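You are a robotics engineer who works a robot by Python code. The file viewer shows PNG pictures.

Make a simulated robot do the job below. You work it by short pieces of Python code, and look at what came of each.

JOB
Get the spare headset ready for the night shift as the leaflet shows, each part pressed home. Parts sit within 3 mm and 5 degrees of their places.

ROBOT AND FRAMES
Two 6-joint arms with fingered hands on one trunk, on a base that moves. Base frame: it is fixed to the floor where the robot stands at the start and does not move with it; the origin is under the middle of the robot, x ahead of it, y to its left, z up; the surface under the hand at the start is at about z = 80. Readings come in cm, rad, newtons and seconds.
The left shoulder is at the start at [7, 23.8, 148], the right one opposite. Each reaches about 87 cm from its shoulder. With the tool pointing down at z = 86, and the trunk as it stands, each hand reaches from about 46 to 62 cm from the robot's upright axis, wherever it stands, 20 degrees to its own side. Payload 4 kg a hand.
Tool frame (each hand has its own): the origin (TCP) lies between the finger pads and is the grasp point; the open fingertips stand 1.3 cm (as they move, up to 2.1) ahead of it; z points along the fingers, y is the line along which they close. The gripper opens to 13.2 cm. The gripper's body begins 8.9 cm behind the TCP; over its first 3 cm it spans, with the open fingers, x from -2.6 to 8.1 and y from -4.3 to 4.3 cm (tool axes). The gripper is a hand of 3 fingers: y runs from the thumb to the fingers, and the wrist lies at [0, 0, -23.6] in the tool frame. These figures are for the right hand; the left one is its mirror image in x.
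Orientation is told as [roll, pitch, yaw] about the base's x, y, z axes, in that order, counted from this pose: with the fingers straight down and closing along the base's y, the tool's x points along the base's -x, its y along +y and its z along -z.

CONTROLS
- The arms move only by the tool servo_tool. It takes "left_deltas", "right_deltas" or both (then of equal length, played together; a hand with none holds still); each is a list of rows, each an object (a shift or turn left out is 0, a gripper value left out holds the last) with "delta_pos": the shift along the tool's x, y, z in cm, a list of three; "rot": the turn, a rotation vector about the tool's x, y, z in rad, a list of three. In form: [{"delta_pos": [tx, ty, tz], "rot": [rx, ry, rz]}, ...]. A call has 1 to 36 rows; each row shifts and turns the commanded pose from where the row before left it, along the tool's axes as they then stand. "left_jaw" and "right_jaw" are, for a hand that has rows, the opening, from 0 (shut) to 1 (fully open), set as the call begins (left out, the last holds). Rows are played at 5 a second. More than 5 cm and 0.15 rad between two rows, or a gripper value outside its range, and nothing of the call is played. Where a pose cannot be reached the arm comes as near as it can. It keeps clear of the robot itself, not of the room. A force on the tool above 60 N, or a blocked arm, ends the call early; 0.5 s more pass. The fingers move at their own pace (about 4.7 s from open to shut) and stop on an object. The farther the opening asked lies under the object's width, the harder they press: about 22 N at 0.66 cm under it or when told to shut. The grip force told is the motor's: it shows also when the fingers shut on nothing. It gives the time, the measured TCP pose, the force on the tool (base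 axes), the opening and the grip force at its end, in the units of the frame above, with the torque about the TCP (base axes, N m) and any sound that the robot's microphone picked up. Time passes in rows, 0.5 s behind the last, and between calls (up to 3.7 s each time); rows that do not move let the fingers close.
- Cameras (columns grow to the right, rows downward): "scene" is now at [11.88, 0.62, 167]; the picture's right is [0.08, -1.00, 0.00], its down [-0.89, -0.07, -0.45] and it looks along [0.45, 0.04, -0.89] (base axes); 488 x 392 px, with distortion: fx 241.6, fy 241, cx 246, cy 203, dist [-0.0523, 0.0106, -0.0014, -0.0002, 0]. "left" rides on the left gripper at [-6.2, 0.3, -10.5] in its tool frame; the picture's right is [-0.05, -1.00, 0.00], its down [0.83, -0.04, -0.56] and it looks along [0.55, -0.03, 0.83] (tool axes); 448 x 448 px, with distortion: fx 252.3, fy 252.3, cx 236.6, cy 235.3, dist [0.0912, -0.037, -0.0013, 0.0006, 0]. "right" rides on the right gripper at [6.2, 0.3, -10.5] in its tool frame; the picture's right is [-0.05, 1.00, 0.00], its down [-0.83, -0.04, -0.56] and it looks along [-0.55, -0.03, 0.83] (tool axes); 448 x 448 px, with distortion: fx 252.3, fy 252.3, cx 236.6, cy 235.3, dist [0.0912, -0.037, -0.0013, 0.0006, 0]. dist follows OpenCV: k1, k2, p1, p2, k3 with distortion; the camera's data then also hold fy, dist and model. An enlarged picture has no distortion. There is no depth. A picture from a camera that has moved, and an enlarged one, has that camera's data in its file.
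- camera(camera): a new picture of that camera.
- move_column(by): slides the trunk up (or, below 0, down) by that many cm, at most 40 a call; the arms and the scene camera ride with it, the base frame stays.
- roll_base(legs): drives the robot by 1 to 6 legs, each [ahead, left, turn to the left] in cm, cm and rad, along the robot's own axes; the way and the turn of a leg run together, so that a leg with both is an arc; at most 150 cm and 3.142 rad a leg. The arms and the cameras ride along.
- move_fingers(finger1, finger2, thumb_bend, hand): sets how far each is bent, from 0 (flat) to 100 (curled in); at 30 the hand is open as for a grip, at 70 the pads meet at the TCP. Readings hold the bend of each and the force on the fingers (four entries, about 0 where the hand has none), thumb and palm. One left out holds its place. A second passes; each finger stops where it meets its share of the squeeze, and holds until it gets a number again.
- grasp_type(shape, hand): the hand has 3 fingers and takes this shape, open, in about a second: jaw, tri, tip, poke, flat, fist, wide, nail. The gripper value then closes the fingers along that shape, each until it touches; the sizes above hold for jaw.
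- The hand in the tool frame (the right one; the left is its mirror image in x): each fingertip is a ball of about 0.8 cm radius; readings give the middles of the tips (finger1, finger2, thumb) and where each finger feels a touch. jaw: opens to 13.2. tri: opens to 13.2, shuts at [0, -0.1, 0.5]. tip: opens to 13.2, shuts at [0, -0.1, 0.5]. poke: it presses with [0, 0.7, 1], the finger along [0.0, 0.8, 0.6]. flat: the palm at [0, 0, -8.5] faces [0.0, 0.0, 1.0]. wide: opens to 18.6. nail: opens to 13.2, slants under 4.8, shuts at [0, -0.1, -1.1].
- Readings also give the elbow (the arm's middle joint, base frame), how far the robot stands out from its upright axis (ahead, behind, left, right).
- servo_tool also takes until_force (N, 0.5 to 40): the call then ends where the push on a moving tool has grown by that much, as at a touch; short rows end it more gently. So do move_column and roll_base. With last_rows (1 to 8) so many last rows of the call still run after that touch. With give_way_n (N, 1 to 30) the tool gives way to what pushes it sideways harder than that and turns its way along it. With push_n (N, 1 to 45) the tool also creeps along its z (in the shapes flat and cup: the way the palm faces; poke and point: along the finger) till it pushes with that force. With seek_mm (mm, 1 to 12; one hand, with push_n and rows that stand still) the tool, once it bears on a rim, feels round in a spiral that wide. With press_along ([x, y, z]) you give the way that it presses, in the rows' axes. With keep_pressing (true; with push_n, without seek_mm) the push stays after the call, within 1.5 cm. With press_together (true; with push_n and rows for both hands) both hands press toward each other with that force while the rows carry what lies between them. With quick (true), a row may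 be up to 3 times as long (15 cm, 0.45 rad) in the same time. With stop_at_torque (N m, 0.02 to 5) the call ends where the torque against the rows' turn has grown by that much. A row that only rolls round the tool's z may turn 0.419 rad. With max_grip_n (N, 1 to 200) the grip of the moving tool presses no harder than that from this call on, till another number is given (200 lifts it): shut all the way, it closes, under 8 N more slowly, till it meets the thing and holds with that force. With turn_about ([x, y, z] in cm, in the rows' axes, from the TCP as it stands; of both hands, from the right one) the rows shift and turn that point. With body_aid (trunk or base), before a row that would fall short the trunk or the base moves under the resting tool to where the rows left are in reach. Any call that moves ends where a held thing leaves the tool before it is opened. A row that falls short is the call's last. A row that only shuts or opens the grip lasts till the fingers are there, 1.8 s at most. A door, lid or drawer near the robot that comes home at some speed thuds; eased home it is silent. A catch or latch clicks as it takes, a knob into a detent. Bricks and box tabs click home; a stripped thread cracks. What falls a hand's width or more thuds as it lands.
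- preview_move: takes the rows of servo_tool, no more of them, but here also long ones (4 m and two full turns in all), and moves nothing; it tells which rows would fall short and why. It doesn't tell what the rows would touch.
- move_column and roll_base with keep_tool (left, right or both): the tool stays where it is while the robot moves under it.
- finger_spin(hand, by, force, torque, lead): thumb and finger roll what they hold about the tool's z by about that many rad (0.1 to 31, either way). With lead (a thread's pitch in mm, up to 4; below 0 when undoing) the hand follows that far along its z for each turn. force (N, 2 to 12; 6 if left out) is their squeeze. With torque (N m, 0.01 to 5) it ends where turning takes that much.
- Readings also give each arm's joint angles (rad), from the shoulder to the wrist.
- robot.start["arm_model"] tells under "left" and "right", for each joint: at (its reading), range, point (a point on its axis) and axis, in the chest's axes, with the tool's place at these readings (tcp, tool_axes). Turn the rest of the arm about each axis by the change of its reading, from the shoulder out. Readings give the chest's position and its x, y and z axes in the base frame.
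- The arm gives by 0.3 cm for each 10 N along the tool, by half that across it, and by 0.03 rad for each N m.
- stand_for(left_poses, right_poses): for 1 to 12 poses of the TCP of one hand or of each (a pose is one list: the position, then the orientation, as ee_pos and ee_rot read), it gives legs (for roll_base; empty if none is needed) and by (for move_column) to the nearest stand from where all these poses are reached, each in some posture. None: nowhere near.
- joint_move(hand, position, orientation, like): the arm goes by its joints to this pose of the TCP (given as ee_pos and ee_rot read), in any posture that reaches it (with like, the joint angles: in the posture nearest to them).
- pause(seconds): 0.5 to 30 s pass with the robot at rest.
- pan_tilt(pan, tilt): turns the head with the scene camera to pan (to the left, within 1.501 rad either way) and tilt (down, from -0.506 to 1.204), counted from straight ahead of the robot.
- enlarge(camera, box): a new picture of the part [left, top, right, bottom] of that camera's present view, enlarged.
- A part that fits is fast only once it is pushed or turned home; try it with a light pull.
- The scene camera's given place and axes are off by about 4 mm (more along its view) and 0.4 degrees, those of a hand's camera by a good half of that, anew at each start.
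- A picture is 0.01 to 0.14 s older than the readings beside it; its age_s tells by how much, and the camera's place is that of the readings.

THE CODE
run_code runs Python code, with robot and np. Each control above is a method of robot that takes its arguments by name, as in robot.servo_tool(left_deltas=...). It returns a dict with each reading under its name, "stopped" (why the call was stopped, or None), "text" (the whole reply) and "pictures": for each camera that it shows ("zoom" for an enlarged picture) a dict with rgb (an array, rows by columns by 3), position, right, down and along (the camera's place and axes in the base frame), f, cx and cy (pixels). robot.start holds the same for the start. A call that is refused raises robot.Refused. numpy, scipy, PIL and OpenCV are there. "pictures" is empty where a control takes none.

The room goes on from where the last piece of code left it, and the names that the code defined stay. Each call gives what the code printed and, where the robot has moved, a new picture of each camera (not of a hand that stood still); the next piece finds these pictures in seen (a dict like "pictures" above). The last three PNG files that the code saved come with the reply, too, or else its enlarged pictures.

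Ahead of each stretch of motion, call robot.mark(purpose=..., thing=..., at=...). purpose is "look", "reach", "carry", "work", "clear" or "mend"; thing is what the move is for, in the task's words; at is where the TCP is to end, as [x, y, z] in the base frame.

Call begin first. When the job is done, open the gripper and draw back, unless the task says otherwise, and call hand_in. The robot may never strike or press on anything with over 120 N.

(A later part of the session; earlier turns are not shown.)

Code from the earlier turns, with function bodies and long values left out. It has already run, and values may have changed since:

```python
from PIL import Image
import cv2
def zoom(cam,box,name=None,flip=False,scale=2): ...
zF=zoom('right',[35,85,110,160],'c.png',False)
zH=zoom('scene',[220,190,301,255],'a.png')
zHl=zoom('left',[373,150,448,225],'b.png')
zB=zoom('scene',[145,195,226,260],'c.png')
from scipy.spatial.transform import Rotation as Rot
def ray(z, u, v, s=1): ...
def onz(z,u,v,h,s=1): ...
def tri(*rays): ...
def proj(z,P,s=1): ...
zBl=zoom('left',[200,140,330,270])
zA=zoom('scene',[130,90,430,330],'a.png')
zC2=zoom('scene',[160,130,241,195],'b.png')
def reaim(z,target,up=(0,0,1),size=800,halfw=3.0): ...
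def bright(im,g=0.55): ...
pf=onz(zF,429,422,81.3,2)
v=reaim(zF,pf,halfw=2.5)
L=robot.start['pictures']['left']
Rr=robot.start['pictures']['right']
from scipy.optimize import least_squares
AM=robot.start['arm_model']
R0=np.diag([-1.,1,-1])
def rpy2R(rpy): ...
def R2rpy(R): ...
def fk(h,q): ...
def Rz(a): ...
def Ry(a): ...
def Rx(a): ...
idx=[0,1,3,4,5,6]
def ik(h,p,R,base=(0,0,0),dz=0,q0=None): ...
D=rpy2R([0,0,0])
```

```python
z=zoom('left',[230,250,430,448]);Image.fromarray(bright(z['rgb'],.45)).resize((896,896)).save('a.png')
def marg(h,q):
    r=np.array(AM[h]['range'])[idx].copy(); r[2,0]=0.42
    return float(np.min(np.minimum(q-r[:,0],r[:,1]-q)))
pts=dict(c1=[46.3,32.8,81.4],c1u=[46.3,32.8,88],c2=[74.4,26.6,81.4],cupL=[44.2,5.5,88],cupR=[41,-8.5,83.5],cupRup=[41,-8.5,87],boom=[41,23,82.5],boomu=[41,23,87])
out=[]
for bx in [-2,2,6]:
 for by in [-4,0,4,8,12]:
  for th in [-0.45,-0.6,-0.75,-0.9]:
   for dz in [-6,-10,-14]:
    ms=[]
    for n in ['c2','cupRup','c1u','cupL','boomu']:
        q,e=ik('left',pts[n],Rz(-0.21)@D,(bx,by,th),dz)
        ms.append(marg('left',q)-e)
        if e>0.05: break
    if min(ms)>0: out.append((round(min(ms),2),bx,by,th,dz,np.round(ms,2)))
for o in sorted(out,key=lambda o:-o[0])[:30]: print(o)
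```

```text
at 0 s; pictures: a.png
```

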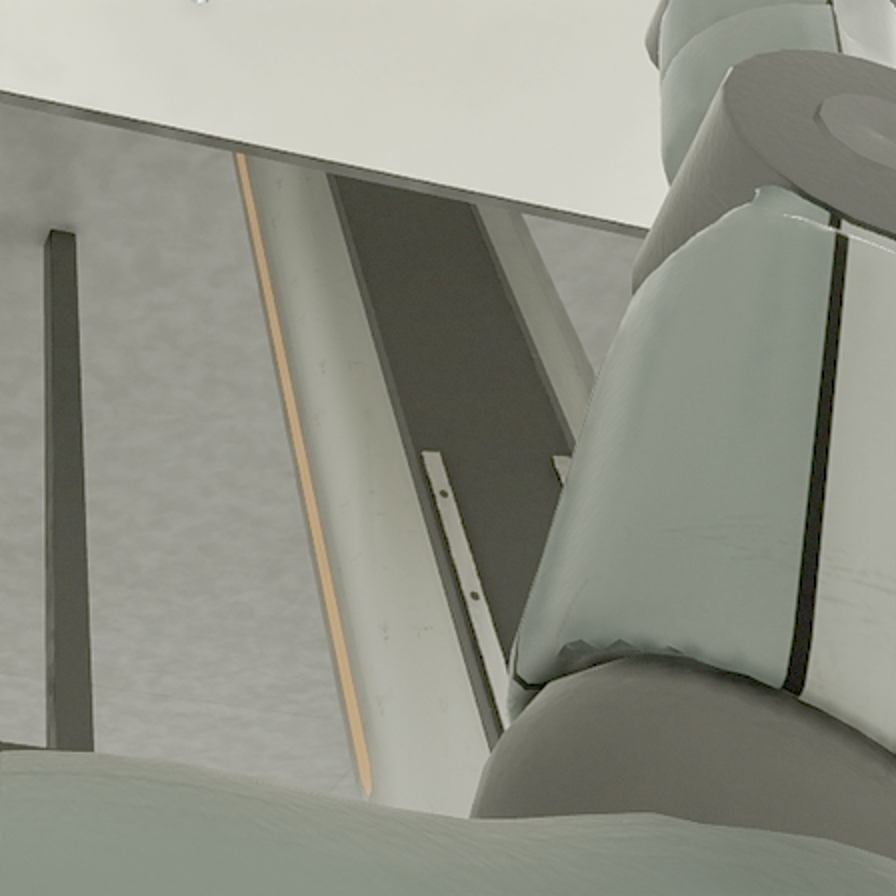

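```python
print('legs',onz(L,243,298,0),onz(L,166,283,0),onz(L,211,375,0),onz(L,150,366,0))
out=[]
for bx in [0,3,6]:
 for by in [-4,0,4,8]:
  for th in [-0.45,-0.6,-0.75]:
   for dz in [-6,-10,-14]:
    ms=[]
    for n in ['c2','cupRup','c1u','cupL','boomu']:
        q,e=ik('left',pts[n],Rz(-0.21)@D,(bx,by,th),dz)
        ms.append(marg('left',q)-e)
        if e>0.05 and len(ms)<3: break
    if len(ms)>=2 and min(ms[:2])>-0.05: out.append((round(min(ms[:2]),2),bx,by,th,dz,np.round(ms,2)))
for o in sorted(out,key=lambda o:-o[0])[:30]: print(o)
z=zoom('left',[200,140,275,215],'a.png');zC1=z
z1=zoom('left',[262,160,337,235],'b.png');Image.fromarray(bright(z1['rgb'],.6)).resize((896,896),Image.BICUBIC).save('b.png')
z2=zoom('left',[245,190,320,265],'c.png');Image.fromarray(bright(z2['rgb'],.6)).resize((896,896),Image.BICUBIC).save('c.png')
```

```text
legs [-69.713  20.777   0.   ] [-58.253  70.955   0.   ] [-165.729   42.318    0.   ] [-153.418   92.788    0.   ]
(0.23, 6, -4, -0.75, -6, array([ 0.23,  0.24, -7.35,  0.32, -4.01]))
(0.21, 3, -4, -0.75, -10, array([ 0.21,  0.21, -9.5 ,  0.26, -5.99]))
(0.21, 6, -4, -0.75, -10, array([  0.47,   0.21, -10.26,   0.19,  -6.16]))
(0.2, 3, 0, -0.75, -10, array([ 0.34,  0.2 , -8.54,  0.28, -4.03]))
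(0.13, 3, 4, -0.75, -6, array([ 0.15,  0.13, -4.33,  0.37,  0.03]))
(0.13, 6, -4, -0.75, -14, array([  0.64,   0.13, -12.87,   0.07,  -8.01]))
(0.12, 6, 0, -0.75, -6, array([ 0.35,  0.12, -6.24,  0.34, -2.06]))
(0.11, 0, 4, -0.75, -10, array([ 0.11,  0.2 , -6.79,  0.28, -2.2 ]))
(0.11, 0, 8, -0.75, -10, array([ 0.2 ,  0.11, -5.28,  0.19, -0.27]))
(0.09, 3, 0, -0.75, -14, array([  0.53,   0.09, -11.18,   0.17,  -6.27]))
(0.09, 3, 4, -0.75, -10, array([ 0.43,  0.09, -7.09,  0.26, -2.07]))
(0.08, 0, 4, -0.75, -14, array([ 0.37,  0.08, -9.37,  0.19, -4.54]))
(0.08, 3, -4, -0.75, -14, array([  0.44,   0.08, -12.24,   0.02,  -8.09]))
(0.07, 0, 8, -0.75, -14, array([ 0.43,  0.07, -7.64,  0.07, -2.48]))
(0.07, 6, 0, -0.75, -10, array([ 0.57,  0.07, -8.92,  0.22, -4.1 ]))
(0.06, 0, -4, -0.75, -14, array([  0.13,   0.06, -11.13,   0.04,  -8.21]))
(0.06, 0, 0, -0.75, -14, array([  0.28,   0.06, -10.75,   0.24,  -6.46]))
(0.06, 3, -4, -0.6, -10, array([ 0.06,  0.1 , -6.77,  0.32, -3.08]))
(0.06, 3, 8, -0.75, -6, array([ 0.23,  0.06, -2.75,  0.31,  0.23]))
(0.05, 0, 0, -0.6, -14, array([ 0.11,  0.05, -7.1 ,  0.1 , -3.24]))
(0.05, 3, -4, -0.6, -14, array([ 0.35,  0.05, -9.34,  0.21, -5.42]))
(0.05, 6, -4, -0.6, -6, array([ 0.1 ,  0.05, -4.49,  0.37, -0.95]))
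(0.04, 3, 4, -0.75, -14, array([ 0.6 ,  0.04, -9.59,  0.16, -4.35]))
(0.03, 6, 4, -0.75, -6, array([ 0.44,  0.03, -4.75,  0.37,  0.  ]))
(0.01, 3, 8, -0.75, -10, array([ 0.48,  0.01, -5.43,  0.18, -0.13]))
(0.0, 6, 0, -0.75, -14, array([  0.72,   0.  , -11.28,   0.1 ,  -5.91]))
(-0.01, 3, 0, -0.75, -6, array([-0.01,  0.23, -5.64,  0.4 , -1.76]))
at 0 s; pictures: a.png, b.png, c.png
```

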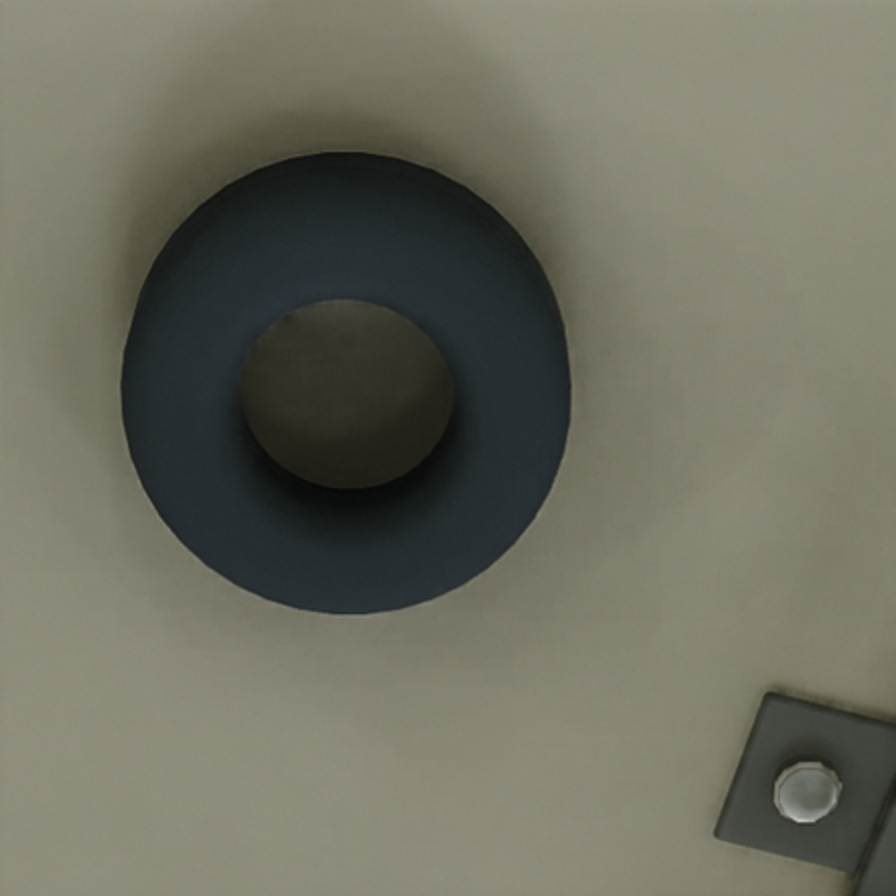

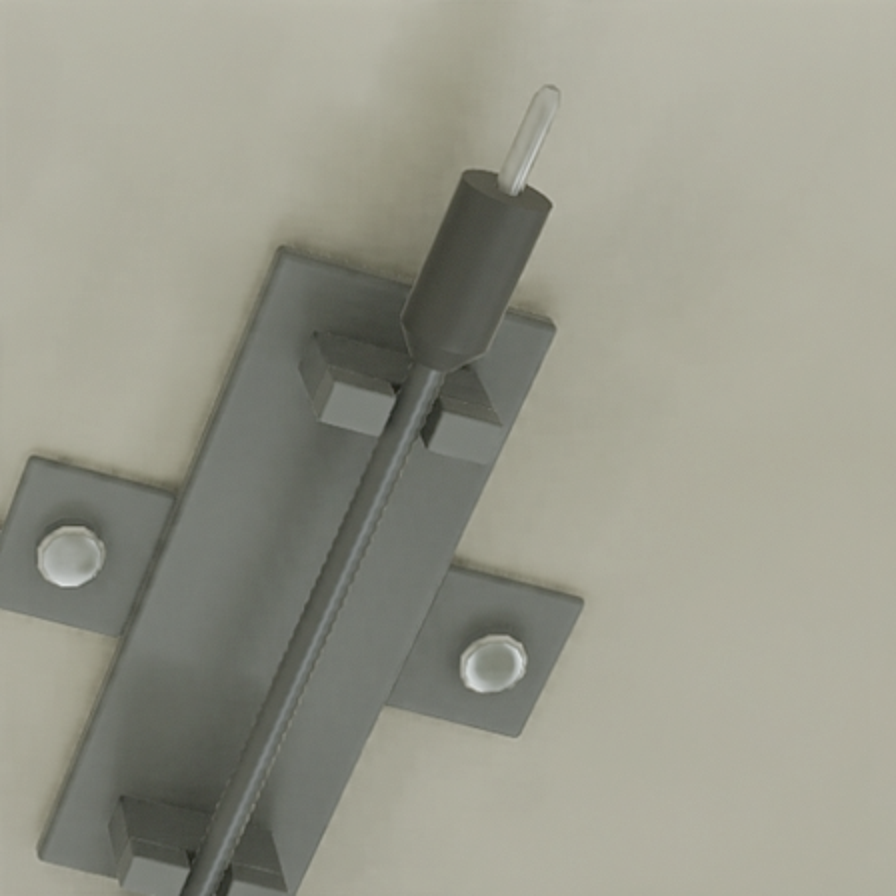

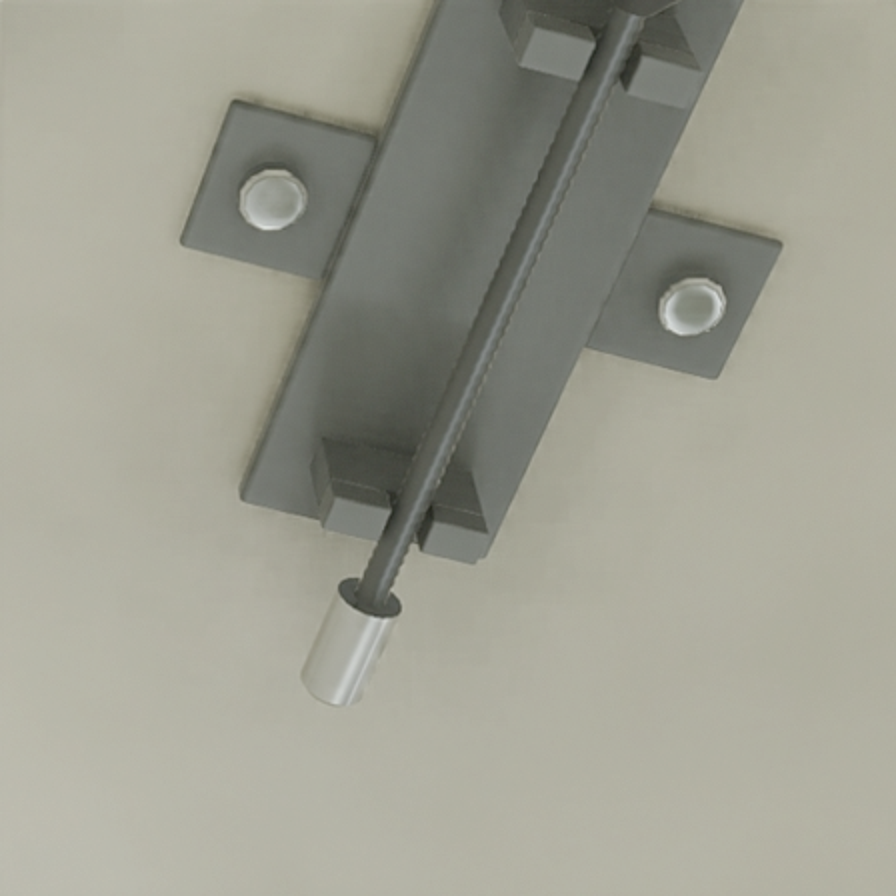

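```python
from scipy.interpolate import PchipInterpolator, CubicSpline
from scipy.spatial.transform import Slerp
S=dict(robot.start)
def upd(r):
    for k,v in r.items():
        if k not in('pictures',): S[k]=v
    return r
def pose(h): return np.array(S[h+'_ee_pos'],float),rpy2R(S[h+'_ee_rot'])
def show(h,r=None):
    if r is not None:
        print('stopped',r['stopped'])
        for l in r['text'].split('\n'):
            if not l.startswith(('left_','right_','chest','head','stands','trunk')): print('  |',l)
    for k in ['ee_pos','ee_rot','wrist_force','moment','finger_gap','grip_force','finger forces','fingertips','joint angles']:
        print(h,k,S.get(h+'_'+k))
def path(h,wps,step=3.5,rstep=0.11,n=None,start=None,blend=4.0):
    p0,Q0=start if start is not None else pose(h)
    P=[p0]+[np.array(w[0],float) for w in wps];Q=[Q0]
    for w in wps: Q.append(w[1] if w[1] is not None else Q[-1])
    c=[max(np.linalg.norm(P[i+1]-P[i])/step,Rot.from_matrix(Q[i].T@Q[i+1]).magnitude()/rstep,1e-3) for i in range(len(wps))]
    t=np.r_[0,np.cumsum(c)]
    f=PchipInterpolator(t,np.array(P)) if len(P)>2 else (lambda s:P[0]+(P[1]-P[0])*s/t[-1])
    sl=Slerp(t,Rot.from_matrix(np.array(Q)))
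    fixed=n is not None
    if n is None: n=max(2,int(np.ceil(t[-1]*1.25)))
    while True:
        w=np.minimum(np.minimum(np.arange(n)+1,n-np.arange(n)),3).astype(float);s=np.cumsum(w)/w.sum()*t[-1];s[-1]=t[-1]
        rows=[];p,R=p0,Q0
        for si in s:
            pn=np.array(f(si));Rn=sl(si).as_matrix()
            rows.append(dict(delta_pos=(R.T@(pn-p)).tolist(),rot=Rot.from_matrix(R.T@Rn).as_rotvec().tolist()));p,R=pn,Rn
        if max(np.linalg.norm(r['delta_pos']) for r in rows)<4.9 and max(np.linalg.norm(r['rot']) for r in rows)<0.148: return rows
        assert not fixed
        n+=1
def go(h,wps,jaw=None,step=3.5,rstep=0.11,n=None,hold=0,**kw):
    rows=path(h,wps,step,rstep,n)+[{'delta_pos':[0,0,0]}]*hold
    a={h+'_deltas':rows}
    if jaw is not None: a[h+'_jaw']=jaw
    return upd(robot.servo_tool(**a,**kw))
def still(h,n=2,jaw=None,**kw):
    a={h+'_deltas':[{'delta_pos':[0,0,0]}]*n}
    if jaw is not None: a[h+'_jaw']=jaw
    return upd(robot.servo_tool(**a,**kw))
print('seam',onz(zA,800,670,80,2),'crew',onz(zA,892,455,80,2),onz(zA,890,325,80,2))
c1=onz(zC1,346,385,81.0,2);print(c1)
robot.mark(purpose='reach',thing='first ear cushion',at=[c1[0],c1[1],82.3])
r=go('left',[([c1[0],c1[1],88],Rz(-0.21)@D)],jaw=0.62);show('left',r)
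```

```text
seam [ 23.178 -44.345  80.   ] crew [ 48.911 -59.783  80.   ] [ 67.566 -63.71   80.   ]
[46.288 32.306 81.   ]
stopped None
  | time_s: 2.7
  | left joints allow a turn about the tool's z of: [4.189, -1.571]
  | robot x, y, heading: [-0.18, -0.01, -0.002]
left ee_pos [46.04, 32.2, 88.31]
left ee_rot [0.002, 0.007, -0.204]
left wrist_force [-0.8, 0.0, 0.8]
left moment [0.02, -0.04, 0.01]
left finger_gap 8.13
left grip_force 0.0
left finger forces [0.1, 0.0, 0.1, 0.0, 0.1, 0.0]
left fingertips [[-1.27, 4.81, 0.52], [1.19, 4.9, 0.6], [0.03, -4.88, 0.48]]
left joint angles [0.148, 0.197, 0.0, 1.346, 0.19, -1.499, 1.325]
at 3 s; pictures: scene, left
```

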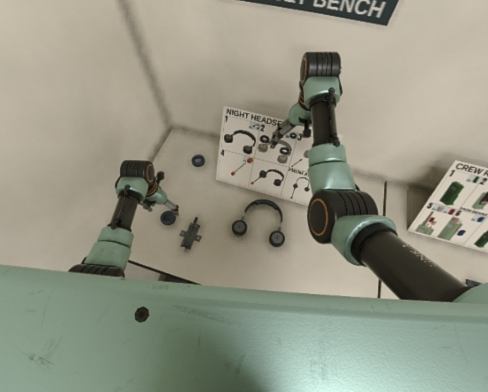

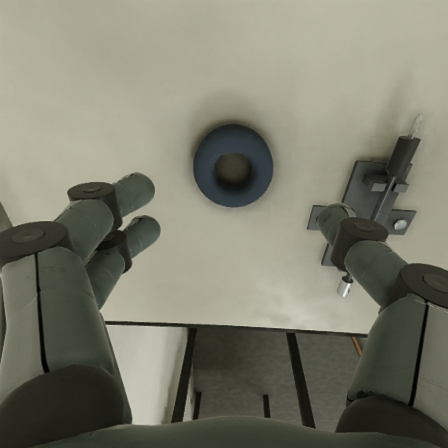

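```python
r=upd(robot.camera(camera='left'));show('left');print(r['pictures']['left']['position'],seen['left']['position'])
def zb(cam,box,name,g=.6,flip=False):
    z=zoom(cam,box);im=bright(z['rgb'],g)
    if flip: im=im[::-1,::-1]
    im=Image.fromarray(np.ascontiguousarray(im));im.resize((im.width*2,im.height*2),Image.BICUBIC).save(name);return z
y0=zb('left',[183,115,283,215],'a.png')
y1=zb('left',[320,108,448,236],'b.png')
y2=zb('left',[295,190,415,310],'c.png')
```

```text
left ee_pos [46.04, 32.2, 88.31]
left ee_rot [0.002, 0.007, -0.204]
left wrist_force [-0.8, 0.0, 0.8]
left moment [0.02, -0.04, 0.01]
left finger_gap 8.13
left grip_force 0.0
left finger forces [0.1, 0.0, 0.1, 0.0, 0.1, 0.0]
left fingertips [[-1.27, 4.81, 0.52], [1.19, 4.9, 0.6], [0.03, -4.88, 0.48]]
left joint angles [0.148, 0.197, 0.0, 1.346, 0.19, -1.499, 1.325]
[52.3  31.24 98.76] [52.3  31.24 98.76]
at 3 s; pictures: a.png, b.png, c.png
```

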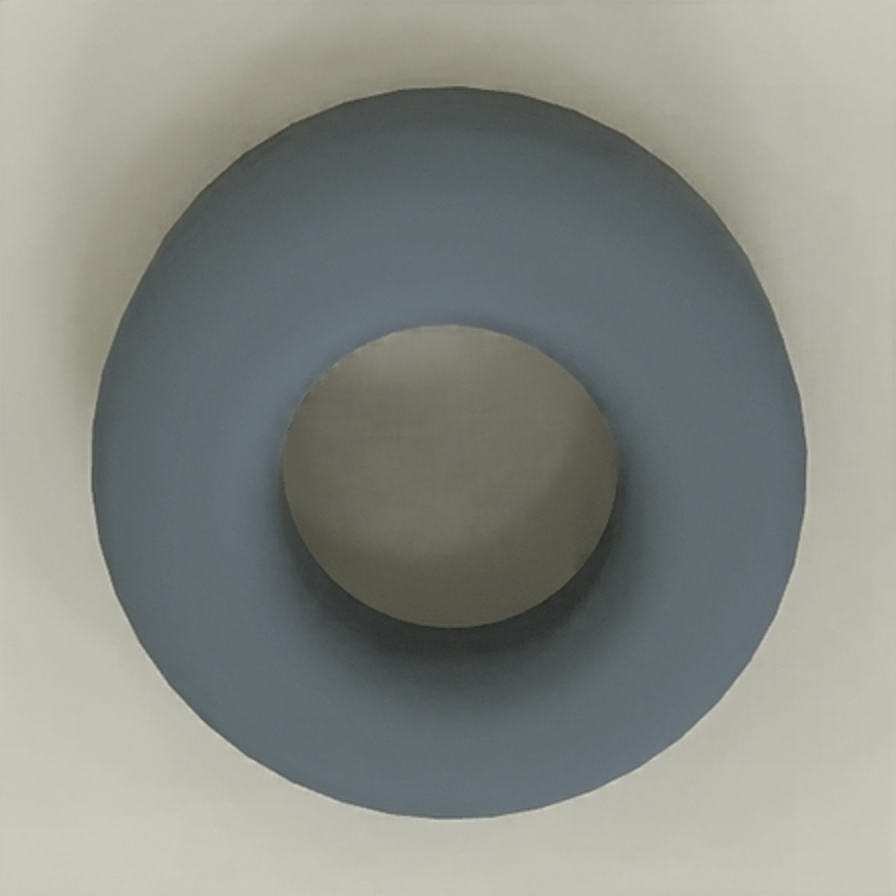

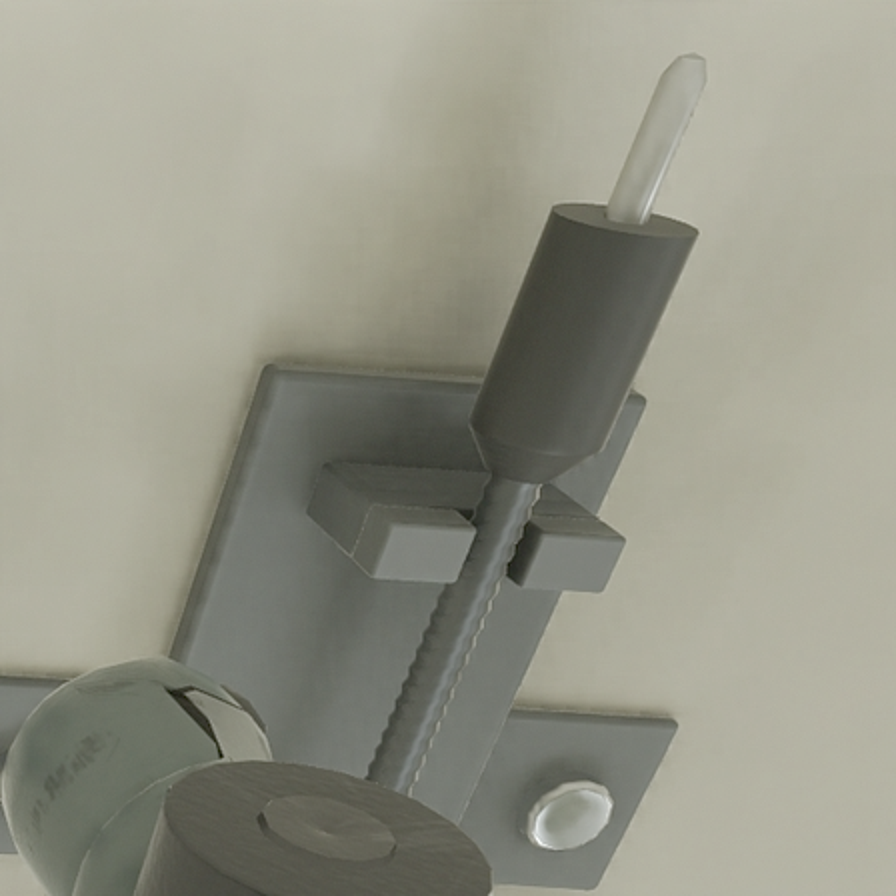

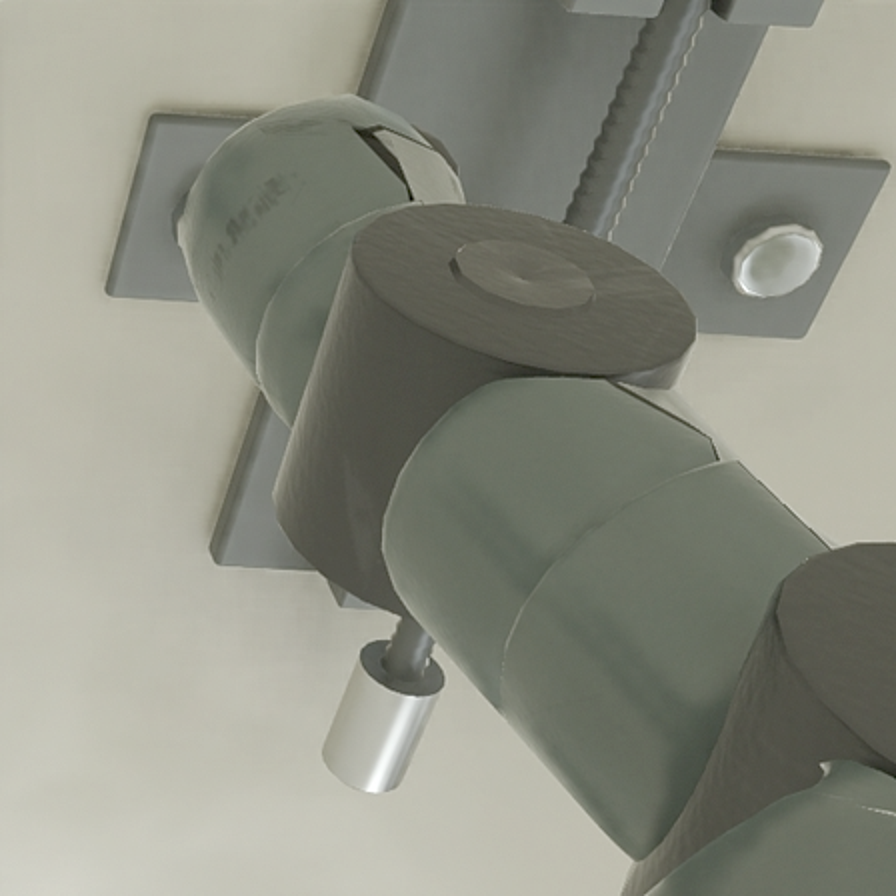

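```python
print('screw2',tri(ray(z1,493,663,2),ray(y1,571,816,2)))
print('tabcorner',tri(ray(z1,584,600,2),ray(y1,678,721,2)))
print('tabcorner2',tri(ray(z1,517,737,2),ray(y1,592,889,2)))
print('tabL',tri(ray(z2,181,244,2),ray(y2,107,295,2)),tri(ray(z2,233,100,2),ray(y2,151,114,2)))
print('plate',tri(ray(z2,240,499,2),ray(y2,212,562,2)))
print('plug face',tri(ray(z1,507,191,2),ray(y1,626,220,2)))
print('pin tip',tri(ray(z1,551,88,2),ray(y1,693,57,2)))
print('mic front',tri(ray(z2,370,598,2),ray(y2,403,668,2)))
print('mic end',tri(ray(z2,333,685,2),ray(y2,361,765,2)))
print('fork',tri(ray(z1,321,421,2),ray(y1,372,578,2)),tri(ray(z1,502,428,2),ray(y1,625,539,2)))
print('hole',tri(ray(zC1,348,394,2),ray(y0,451,476,2)))
print('outer',tri(ray(zC1,346,383,2),ray(y0,449,453,2)))
for h in [80.7,81,81.3]: print(h,onz(y0,449,453,h,2),np.linalg.norm(onz(y0,92,470,h,2)-onz(y0,806,455,h,2)),np.linalg.norm(onz(zC1,121,385,h,2)-onz(zC1,571,385,h,2)))
print(r['text'])
```

```text
screw2 (array([38.613, 19.141, 79.621]), [0.064, 0.064])
tabcorner (array([39.518, 17.874, 79.207]), [0.043, 0.043])
tabcorner2 (array([37.168, 18.42 , 79.256]), [0.073, 0.073])
tabL (array([39.036, 26.783, 79.221]), [0.111, 0.111]) (array([40.955, 26.11 , 78.321]), [0.083, 0.083])
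plate (array([34.938, 25.502, 79.68 ]), [0.122, 0.122])
plug face (array([46.247, 20.697, 80.803]), [0.01, 0.01])
pin tip (array([47.655, 20.437, 80.872]), [0.022, 0.022])
mic front (array([34.326, 23.6  , 81.318]), [0.101, 0.101])
mic end (array([32.73 , 23.987, 81.389]), [0.129, 0.129])
fork (array([42.836, 22.557, 80.758]), [0.045, 0.045]) (array([43.027, 20.18 , 81.061]), [0.016, 0.016])
hole (array([47.346, 32.247, 84.3  ]), [0.03, 0.03])
outer (array([47.304, 32.277, 83.77 ]), [0.012, 0.012])
80.7 [46.267 32.496 80.7  ] 5.808859249645677 5.809520171378402
81 [46.367 32.475 81.   ] 5.712366571080137 5.763437250928549
81.3 [46.468 32.455 81.3  ] 5.6158738925145935 5.717354330478689
taken
at 3 s; pictures: none, as the robot has not moved
```

```python
Rc=Rz(-0.21)@D
robot.mark(purpose='reach',thing='first ear cushion',at=[46.28,32.42,81.6])
r=go('left',[([46.28,32.42,81.9],Rc)],jaw=0.54,step=1.5,hold=1);show('left',r)
y3=zb('left',[120,130,360,370],'a.png')
print(proj(y3,pose('left')[0]+np.array(S['left_fingertips'])@pose('left')[1].T,2))
```

```text
stopped None
  | time_s: 4.6
  | left joints allow a turn about the tool's z of: [4.189, -1.745]
  | robot x, y, heading: [-0.18, -0.01, -0.002]
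left ee_pos [46.34, 32.61, 81.85]
left ee_rot [-0.001, -0.004, -0.211]
left wrist_force [0.5, 0.1, -0.1]
left moment [-0.01, 0.01, -0.01]
left finger_gap 7.0
left grip_force 0.1
left finger forces [0.0, 0.0, 0.1, 0.1, 0.1, 0.0]
left fingertips [[-1.17, 4.28, 0.52], [1.2, 4.23, 0.47], [0.04, -4.48, 0.38]]
left joint angles [0.222, 0.175, 0.0, 1.04, 0.182, -1.264, 1.265]
[[ 80.291 228.196]
 [109.555 389.762]
 [758.195 347.776]]
at 5 s; pictures: scene, left, a.png
```

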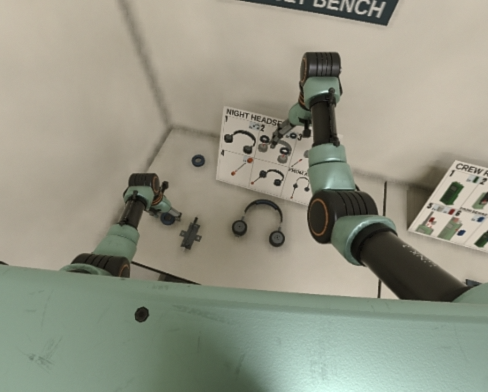

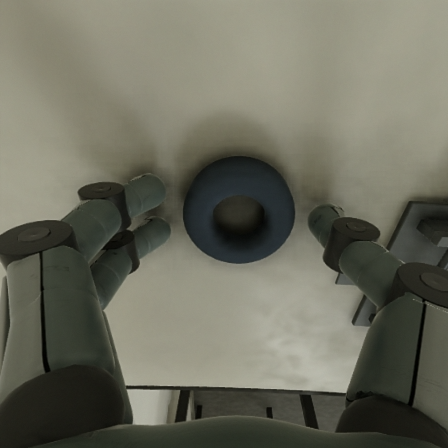

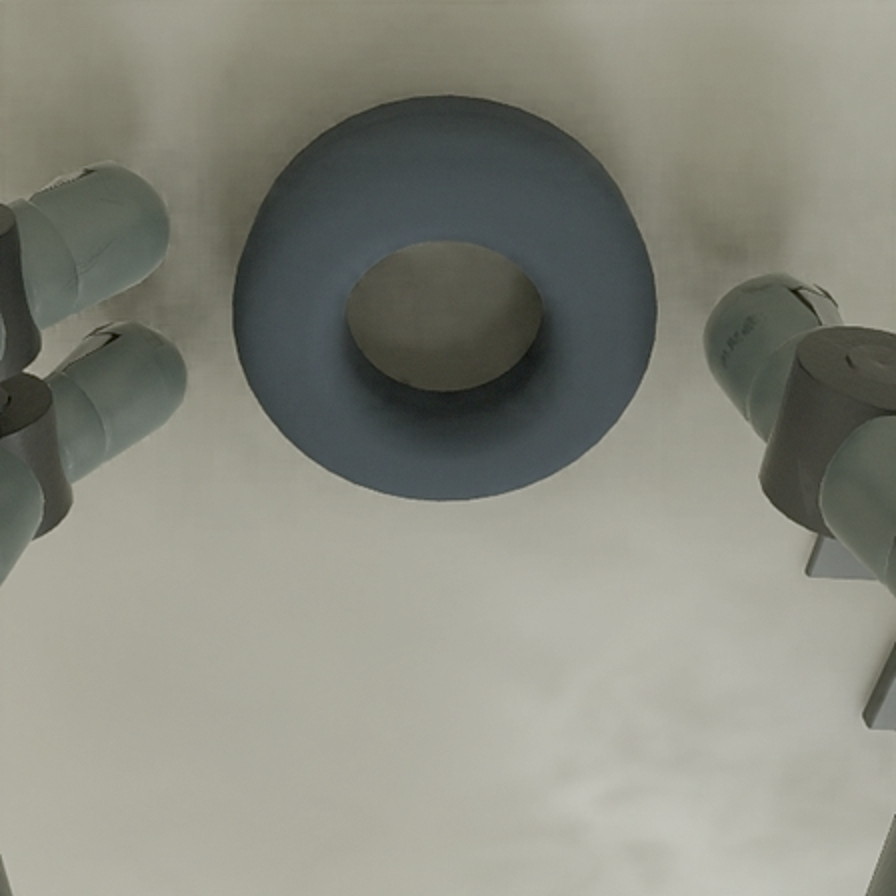

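```python
from scipy import ndimage as ndi
def cush_mask(z):
    im=cv2.GaussianBlur(z['rgb'].astype(np.float32),(0,0),0.8)
    return (im[...,2]-im[...,0])/(im.sum(2)+30)
def radial_edges(z,c,r0,r1,angs,sign=1,img=None):
    g=cv2.GaussianBlur(z['rgb'][...,0].astype(np.float32),(0,0),0.8) if img is None else img
    out=[]
    for a in angs:
        rr=np.arange(r0,r1,0.25);u=c[0]+rr*np.cos(a);v=c[1]+rr*np.sin(a)
        s=ndi.map_coordinates(g,[v,u],order=1,mode='nearest');d=ndi.gaussian_filter1d(s,3,order=1)*sign
        i=np.argmax(d);out.append((u[i],v[i]))
    return np.array(out)
A=np.linspace(0,2*np.pi,48,endpoint=False)
E=[(zC1,radial_edges(zC1,(173,191),100,125,A),radial_edges(zC1,(174,197),40,62,A,-1)),
   (y0,radial_edges(y0,(224,226),165,195,A),radial_edges(y0,(225,238),68,92,A,-1)),
   (y3,radial_edges(y3,(222,149),92,115,A),radial_edges(y3,(222,158),32,56,A,-1))]
def corr(z,x):
    C=np.array([z['right'],z['down'],z['along']],float).T
    u,_,vt=np.linalg.svd(C);C=u@vt
    C2=C@Rot.from_rotvec(x[3:6]).as_matrix();w=dict(z)
    w['position']=np.array(z['position'])+C@x[:3];w['right'],w['down'],w['along']=C2.T
    return w
def rays(z,uv):
    d=((uv[:,0]-z['cx'])/z['f'])[:,None]*np.array(z['right'])+((uv[:,1]-z['cy'])/z['f'])[:,None]*np.array(z['down'])+np.array(z['along'])
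    return np.array(z['position'],float),d/np.linalg.norm(d,axis=1)[:,None]
def cush_res(z,uv,c,shape,inner=False,ax=np.array([0,0,1.])):
    Ro,h1,h2,Ri,hi=shape;w=(Ro-Ri)/2
    t=np.linspace(0,np.pi/2,25)
    if not inner: hs=np.r_[0,h1+h2*np.sin(t)];rs=np.r_[Ro,Ro-w+w*np.cos(t)]
    else: hs=np.r_[hi,h1+h2*np.sin(t)];rs=np.r_[Ri,Ri+w-w*np.cos(t)]
    o,d=rays(z,uv);o=o-c
    s=(hs[None]-o@ax)/(d@ax)[:,None];P=o+s[...,None]*d[:,None]-hs[None,:,None]*ax
    e=np.linalg.norm(P,axis=2)-rs
    return e.max(1) if inner else e.min(1)
def res(x):
    return np.concatenate([np.r_[cush_res(z,a,x[:3],x[3:8]),cush_res(z,b,x[:3],x[3:8],True)] for z,a,b in E])
s=least_squares(res,[46.3,32.4,80,2.9,0.9,0.7,1.35,0.5],loss='soft_l1',f_scale=0.03);print(s.x,np.std(s.fun))
y4=zb('left',[105,160,195,250],'a.png');y5=zb('left',[290,180,380,270],'b.png');y6=zb('left',[318,195,448,330],'c.png')
T3=pose('left');tips3=np.array(S['left_fingertips'])
```

```text
[46.073 32.348 79.967  2.861  1.184  0.37   1.377  0.516] 0.09012976992796894
at 5 s; pictures: a.png, b.png, c.png
```

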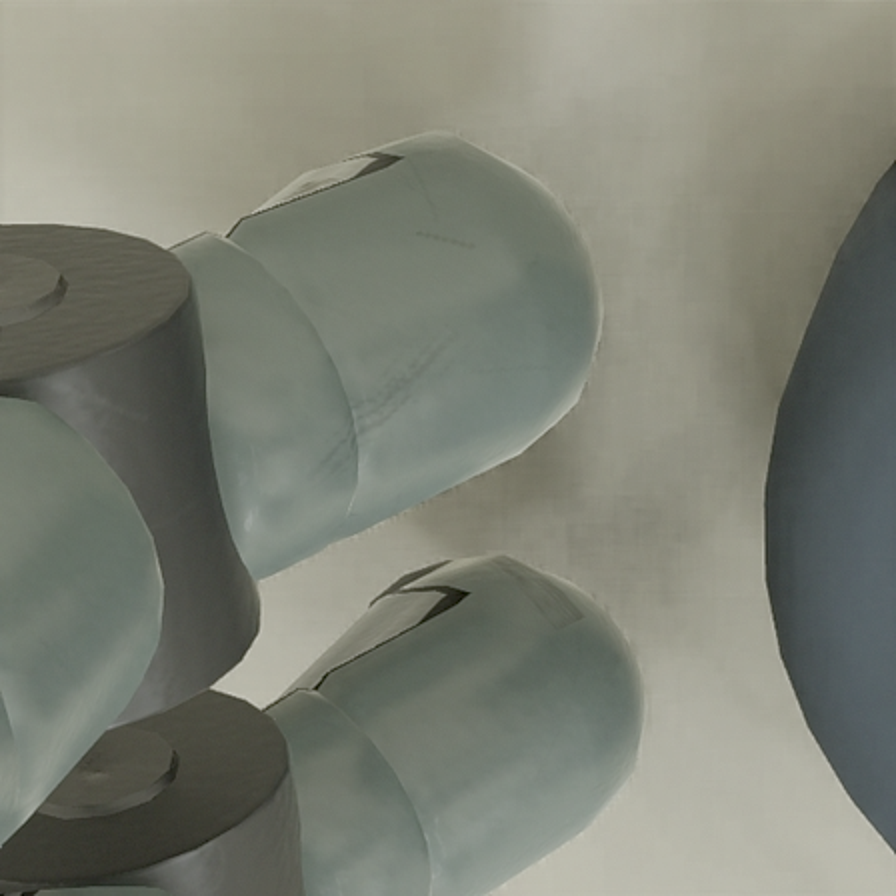

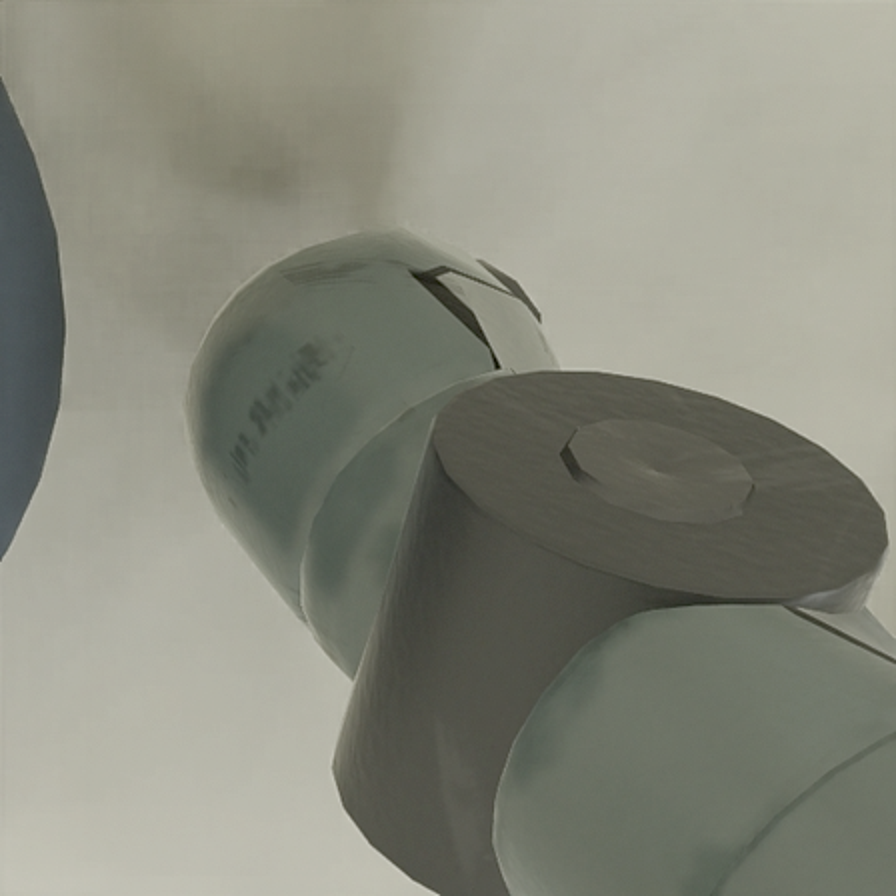

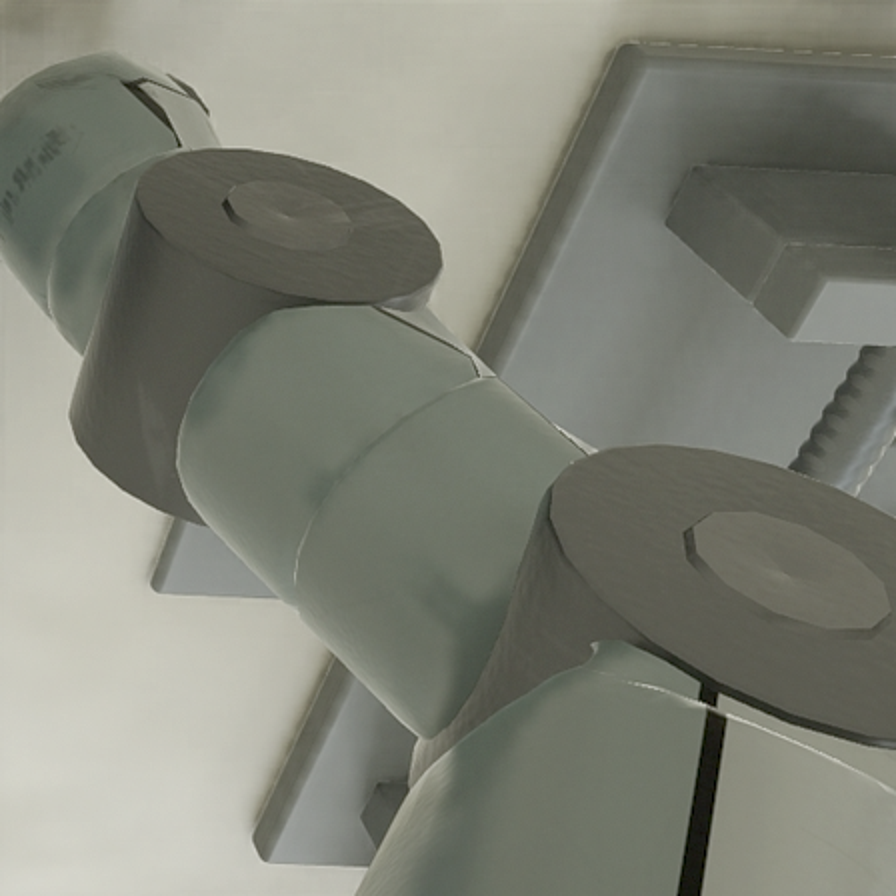

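```python
def px(l): return (np.array(l,float)+0.5)/2-0.5
def tipW(T,t): return T[0]+np.array(t)@T[1].T
FT=[(y4,px([(460,137),(545,185),(590,245),(602,310),(582,398),(522,455)]),tipW(T3,[-1.2,4.26,0.52])),
    (y4,px([(505,557),(590,598),(630,650),(644,710),(635,765),(580,840)]),tipW(T3,[1.2,4.26,0.52])),
    (y5,px([(390,229),(290,255),(215,320),(187,400),(205,480)]),tipW(T3,[0,-4.42,0.42]))]
def dist2(z,uv,P):
    o,d=rays(z,uv);return np.linalg.norm(np.cross(P-o,d),axis=1)
def res(x):
    k=x[8:14];o=[]
    for i,(z,a,b) in enumerate(E):
        zz=corr(z,k)
        if i<2: zz=corr(zz,np.r_[x[15+3*i:18+3*i],0,0,0])
        o+=[cush_res(zz,a,x[:3],x[3:8])/.04,cush_res(zz,b,x[:3],x[3:8],True)/.04]
    for z,uv,P in FT: o.append((dist2(corr(z,k),uv,P)-x[14])/.06)
    o+=[k[:3]/.2,k[3:]/.004,x[15:18]/.08,x[18:21]/.12]
    return np.concatenate(o)
s=least_squares(res,np.r_[[46.3,32.4,80,2.9,0.9,0.7,1.35,0.5],np.zeros(6),.8,np.zeros(6)],loss='soft_l1');print(s.x,np.std(s.fun))
print(np.sqrt(np.diag(np.linalg.pinv(s.jac.T@s.jac))))
KL=s.x[8:14];CS=s.x[3:8]
print('tab',tri(ray(corr(z2,KL),181,244,2),ray(corr(y2,KL),107,295,2),ray(corr(y6,KL),153,591,2)))
print('plate',tri(ray(corr(z2,KL),240,499,2),ray(corr(y2,KL),212,562,2),ray(corr(y6,KL),258,855,2)))
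print('fork',tri(ray(corr(z1,KL),321,421,2),ray(corr(y1,KL),372,578,2),ray(corr(y6,KL),790,340,2)))
```

```text
[46.008 32.564 79.89   2.893  1.079  0.612  1.381  0.522 -0.195  0.05
 -0.043  0.    -0.002  0.001  0.84  -0.009 -0.023  0.014  0.195 -0.012
 -0.038] 1.2132300036208936
[0.074 0.027 0.156 0.014 0.081 0.12  0.009 0.043 0.042 0.047 0.146 0.002
 0.003 0.003 0.035 0.064 0.066 0.08  0.017 0.022 0.044]
tab (array([39.465, 27.13 , 80.022]), [0.075, 0.138, 0.064])
plate (array([35.21 , 25.807, 80.121]), [0.075, 0.147, 0.074])
fork (array([43.34 , 23.148, 81.898]), [0.074, 0.148, 0.077])
at 5 s; pictures: none, as the robot has not moved
```

```python
robot.mark(purpose='reach',thing='first ear cushion',at=[46.07,32.55,81.45])
r=go('left',[([46.07,32.55,81.45],Rc)],jaw=0.36,n=2,hold=5);show('left',r)
print(r['text'])
y7=zb('left',[165,140,315,290],'a.png')
```

```text
stopped None
  | time_s: 6.4
  | left joints allow a turn about the tool's z of: [4.189, -1.745]
  | robot x, y, heading: [-0.18, -0.01, -0.002]
left ee_pos [46.04, 32.37, 81.42]
left ee_rot [-0.001, -0.004, -0.211]
left wrist_force [1.2, 0.0, 0.9]
left moment [-0.02, 0.01, 0.0]
left finger_gap 4.91
left grip_force 6.5
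left finger forces [3.9, 3.4, 0.0, 0.0, 7.0, 0.0]
left fingertips [[-1.27, 3.28, 0.48], [1.24, 3.34, 0.45], [-0.03, -3.24, 0.39]]
left joint angles [0.216, 0.173, 0.0, 1.035, 0.18, -1.253, 1.265]
time_s: 6.4
left_ee_pos: [46.04, 32.37, 81.42]
left_ee_rot: [-0.001, -0.004, -0.211]
left_wrist_force: [1.2, 0.0, 0.9]
left_mean force: [0.02, 0.14, 0.29]
left_moment: [-0.02, 0.01, 0.0]
left_finger_gap: 4.91
left_grip_force: 6.5
left_shape: jaw
left_bend: [55.0, 55.0, 55.0]
left_finger forces: [3.9, 3.4, 0.0, 0.0, 7.0, 0.0]
left_fingertips: [[-1.27, 3.28, 0.48], [1.24, 3.34, 0.45], [-0.03, -3.24, 0.39]]
left_touch: [[-0.96, 2.83, 0.49], [0.9, 2.71, 0.47], [-0.05, -2.72, 0.47]]
left_joint angles: [0.216, 0.173, 0.0, 1.035, 0.18, -1.253, 1.265]
left_elbow: [16.7, 29.2, 117.97]
right_ee_pos: [60.97, -11.82, 110.58]
right_ee_rot: [0.0, 0.001, 0.002]
right_wrist_force: [-0.9, 0.1, -0.4]
right_mean force: [0.0, -0.02, 0.1]
right_moment: [0.06, 0.03, 0.0]
right_finger_gap: 13.2
right_grip_force: 0.0
right_shape: jaw
right_bend: [30.0, 30.0, 30.0]
right_finger forces: [0.0, 0.2, 0.1, 0.0, 0.0, 0.0]
right_fingertips: [[1.14, 7.42, 0.52], [-1.19, 7.4, 0.48], [0.03, -7.46, 0.37]]
right_joint angles: [0.738, -0.251, 0.0, 1.154, -0.197, -1.901, -1.464]
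right_elbow: [29.94, -15.58, 126.97]
left joints allow a turn about the tool's z of: [4.189, -1.745]
trunk travel left (down, up): [-92.5, 1.5]
robot x, y, heading: [-0.18, -0.01, -0.002]
stands out: [65.1, 23.5, 39.5, 30.4]
chest position: [0.39, -0.01, 147.89]
chest axes: [[1.0, 0.0, -0.0028], [0.0, 1.0, -0.0006], [0.0028, 0.0006, 1.0]]
head pan, tilt: [0.08, 1.098]
at 6 s; pictures: scene, left, a.png
```

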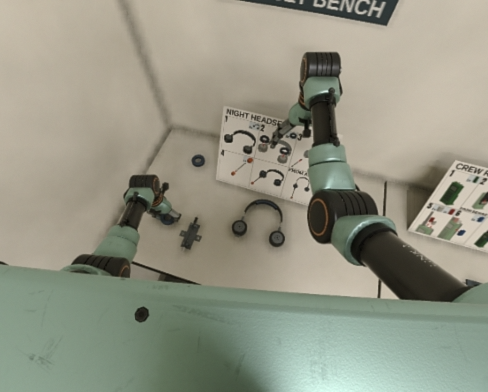

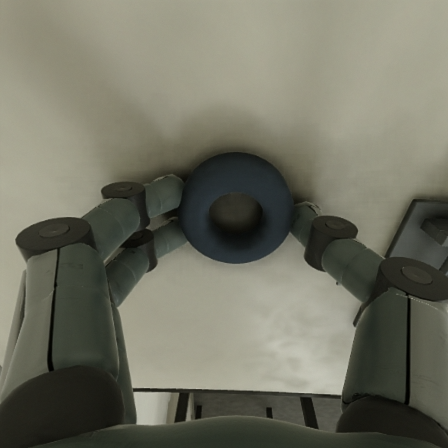

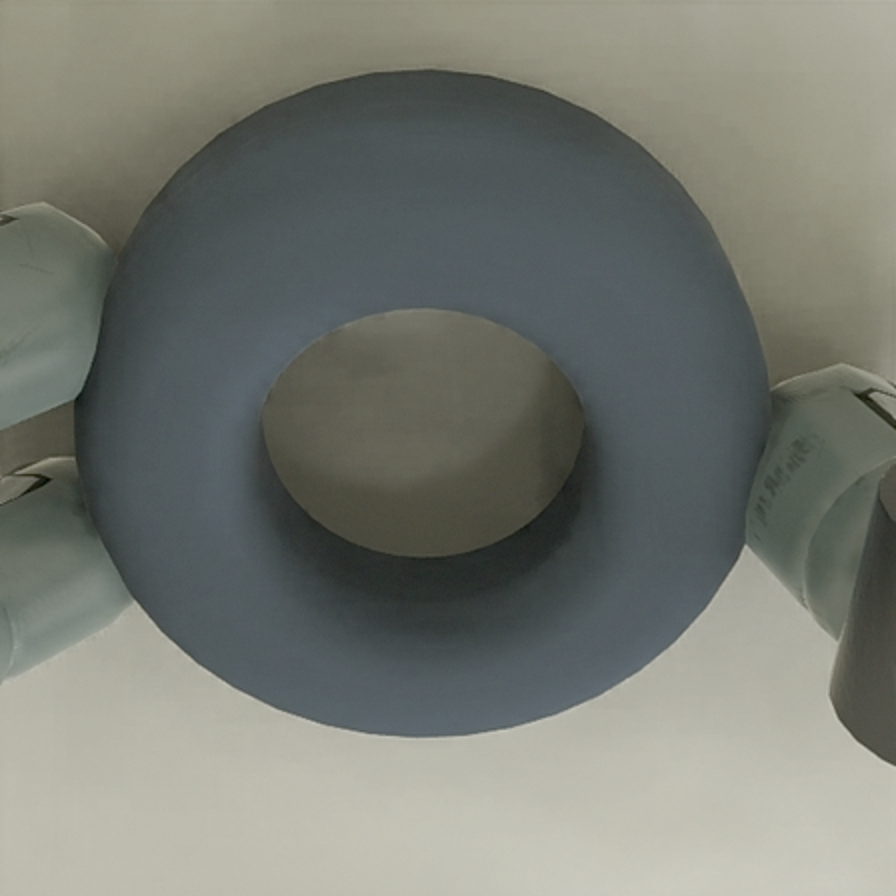

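```python
for n,p in dict(c2=[74.4,26.2,81.4],cupL=[44.2,5,87],cupR=[41,-9,87]).items(): print(n,ik('left',p,Rz(-0.5)@D,(3,3,-0.72),-9),ik('left',p,Rz(-0.5)@D,(3,3,-0.72),0))
T7=pose('left')
robot.mark(purpose='carry',thing='first ear cushion',at=[41,-8.8,83.7])
r=go('left',[([45.6,31.8,85],Rc),([36.5,17.5,88.5],Rz(0.1)@D)],jaw=0.335,step=2.8);show('left',r)
if r['stopped'] is None and S['left_finger_gap']>4.45:
    r=upd(robot.roll_base(legs=[[1.8,3.9,-0.72]]));show('left',r);show('right')
```

```text
c2 (array([ 0.23,  0.8 ,  0.76,  0.83, -1.23,  1.21]), 0.0) (array([ 0.49,  0.65,  0.19,  0.72, -0.86,  0.96]), 2.09)
cupL (array([-0.4 ,  0.28,  2.13,  0.26, -1.71,  1.94]), 0.0) (array([-0.38,  0.19,  1.83,  0.18, -1.46,  1.84]), 0.0)
cupR (array([-0.18, -0.33,  1.93, -0.33, -1.74,  1.68]), 0.0) (array([-0.16, -0.24,  1.64, -0.23, -1.48,  1.77]), 0.0)
stopped None
  | time_s: 9.0
  | left hand out of reach, approached as far as the arm can: row 10 (row 10: the arm would meet the robot's body; short by 1.0 cm and 0.017 rad)
  | left joints allow a turn about the tool's z of: [4.538, -1.222]
  | robot x, y, heading: [-0.18, -0.01, -0.002]
left ee_pos [37.04, 18.39, 88.4]
left ee_rot [0.0, 0.003, 0.085]
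left wrist_force [0.7, -0.4, -0.6]
left moment [-0.02, 0.01, -0.03]
left finger_gap 4.87
left grip_force 15.1
left finger forces [7.6, 6.9, 0.1, 0.1, 13.9, 0.0]
left fingertips [[-1.27, 3.28, 0.48], [1.15, 3.17, 0.5], [-0.03, -3.24, 0.39]]
left joint angles [-0.147, -0.173, 0.0, 1.684, -0.171, -1.538, 1.637]
stopped None
  | time_s: 11.2
  | robot x, y, heading: [3.13, 2.64, -0.742]
left ee_pos [42.76, -8.26, 88.42]
left ee_rot [0.002, 0.004, -0.651]
left wrist_force [-0.2, 0.5, -0.5]
left moment [-0.01, 0.0, -0.02]
left finger_gap 4.87
left grip_force 15.4
left finger forces [7.6, 6.7, 0.1, 0.1, 13.9, 0.1]
left fingertips [[-1.27, 3.28, 0.48], [1.15, 3.17, 0.5], [-0.03, -3.24, 0.39]]
left joint angles [-0.147, -0.171, 0.0, 1.684, -0.171, -1.538, 1.637]
right ee_pos [40.17, -46.85, 110.57]
right ee_rot [0.001, 0.003, -0.737]
right wrist_force [-0.1, -0.1, 0.3]
right moment [0.01, 0.0, 0.0]
right finger_gap 13.2
right grip_force 0.2
right finger forces [0.1, 0.0, 0.0, 0.0, 0.1, 0.0]
right fingertips [[1.14, 7.42, 0.52], [-1.19, 7.4, 0.48], [0.03, -7.46, 0.37]]
right joint angles [0.738, -0.251, 0.0, 1.15, -0.194, -1.899, -1.463]
at 11 s; pictures: scene, right, left
```

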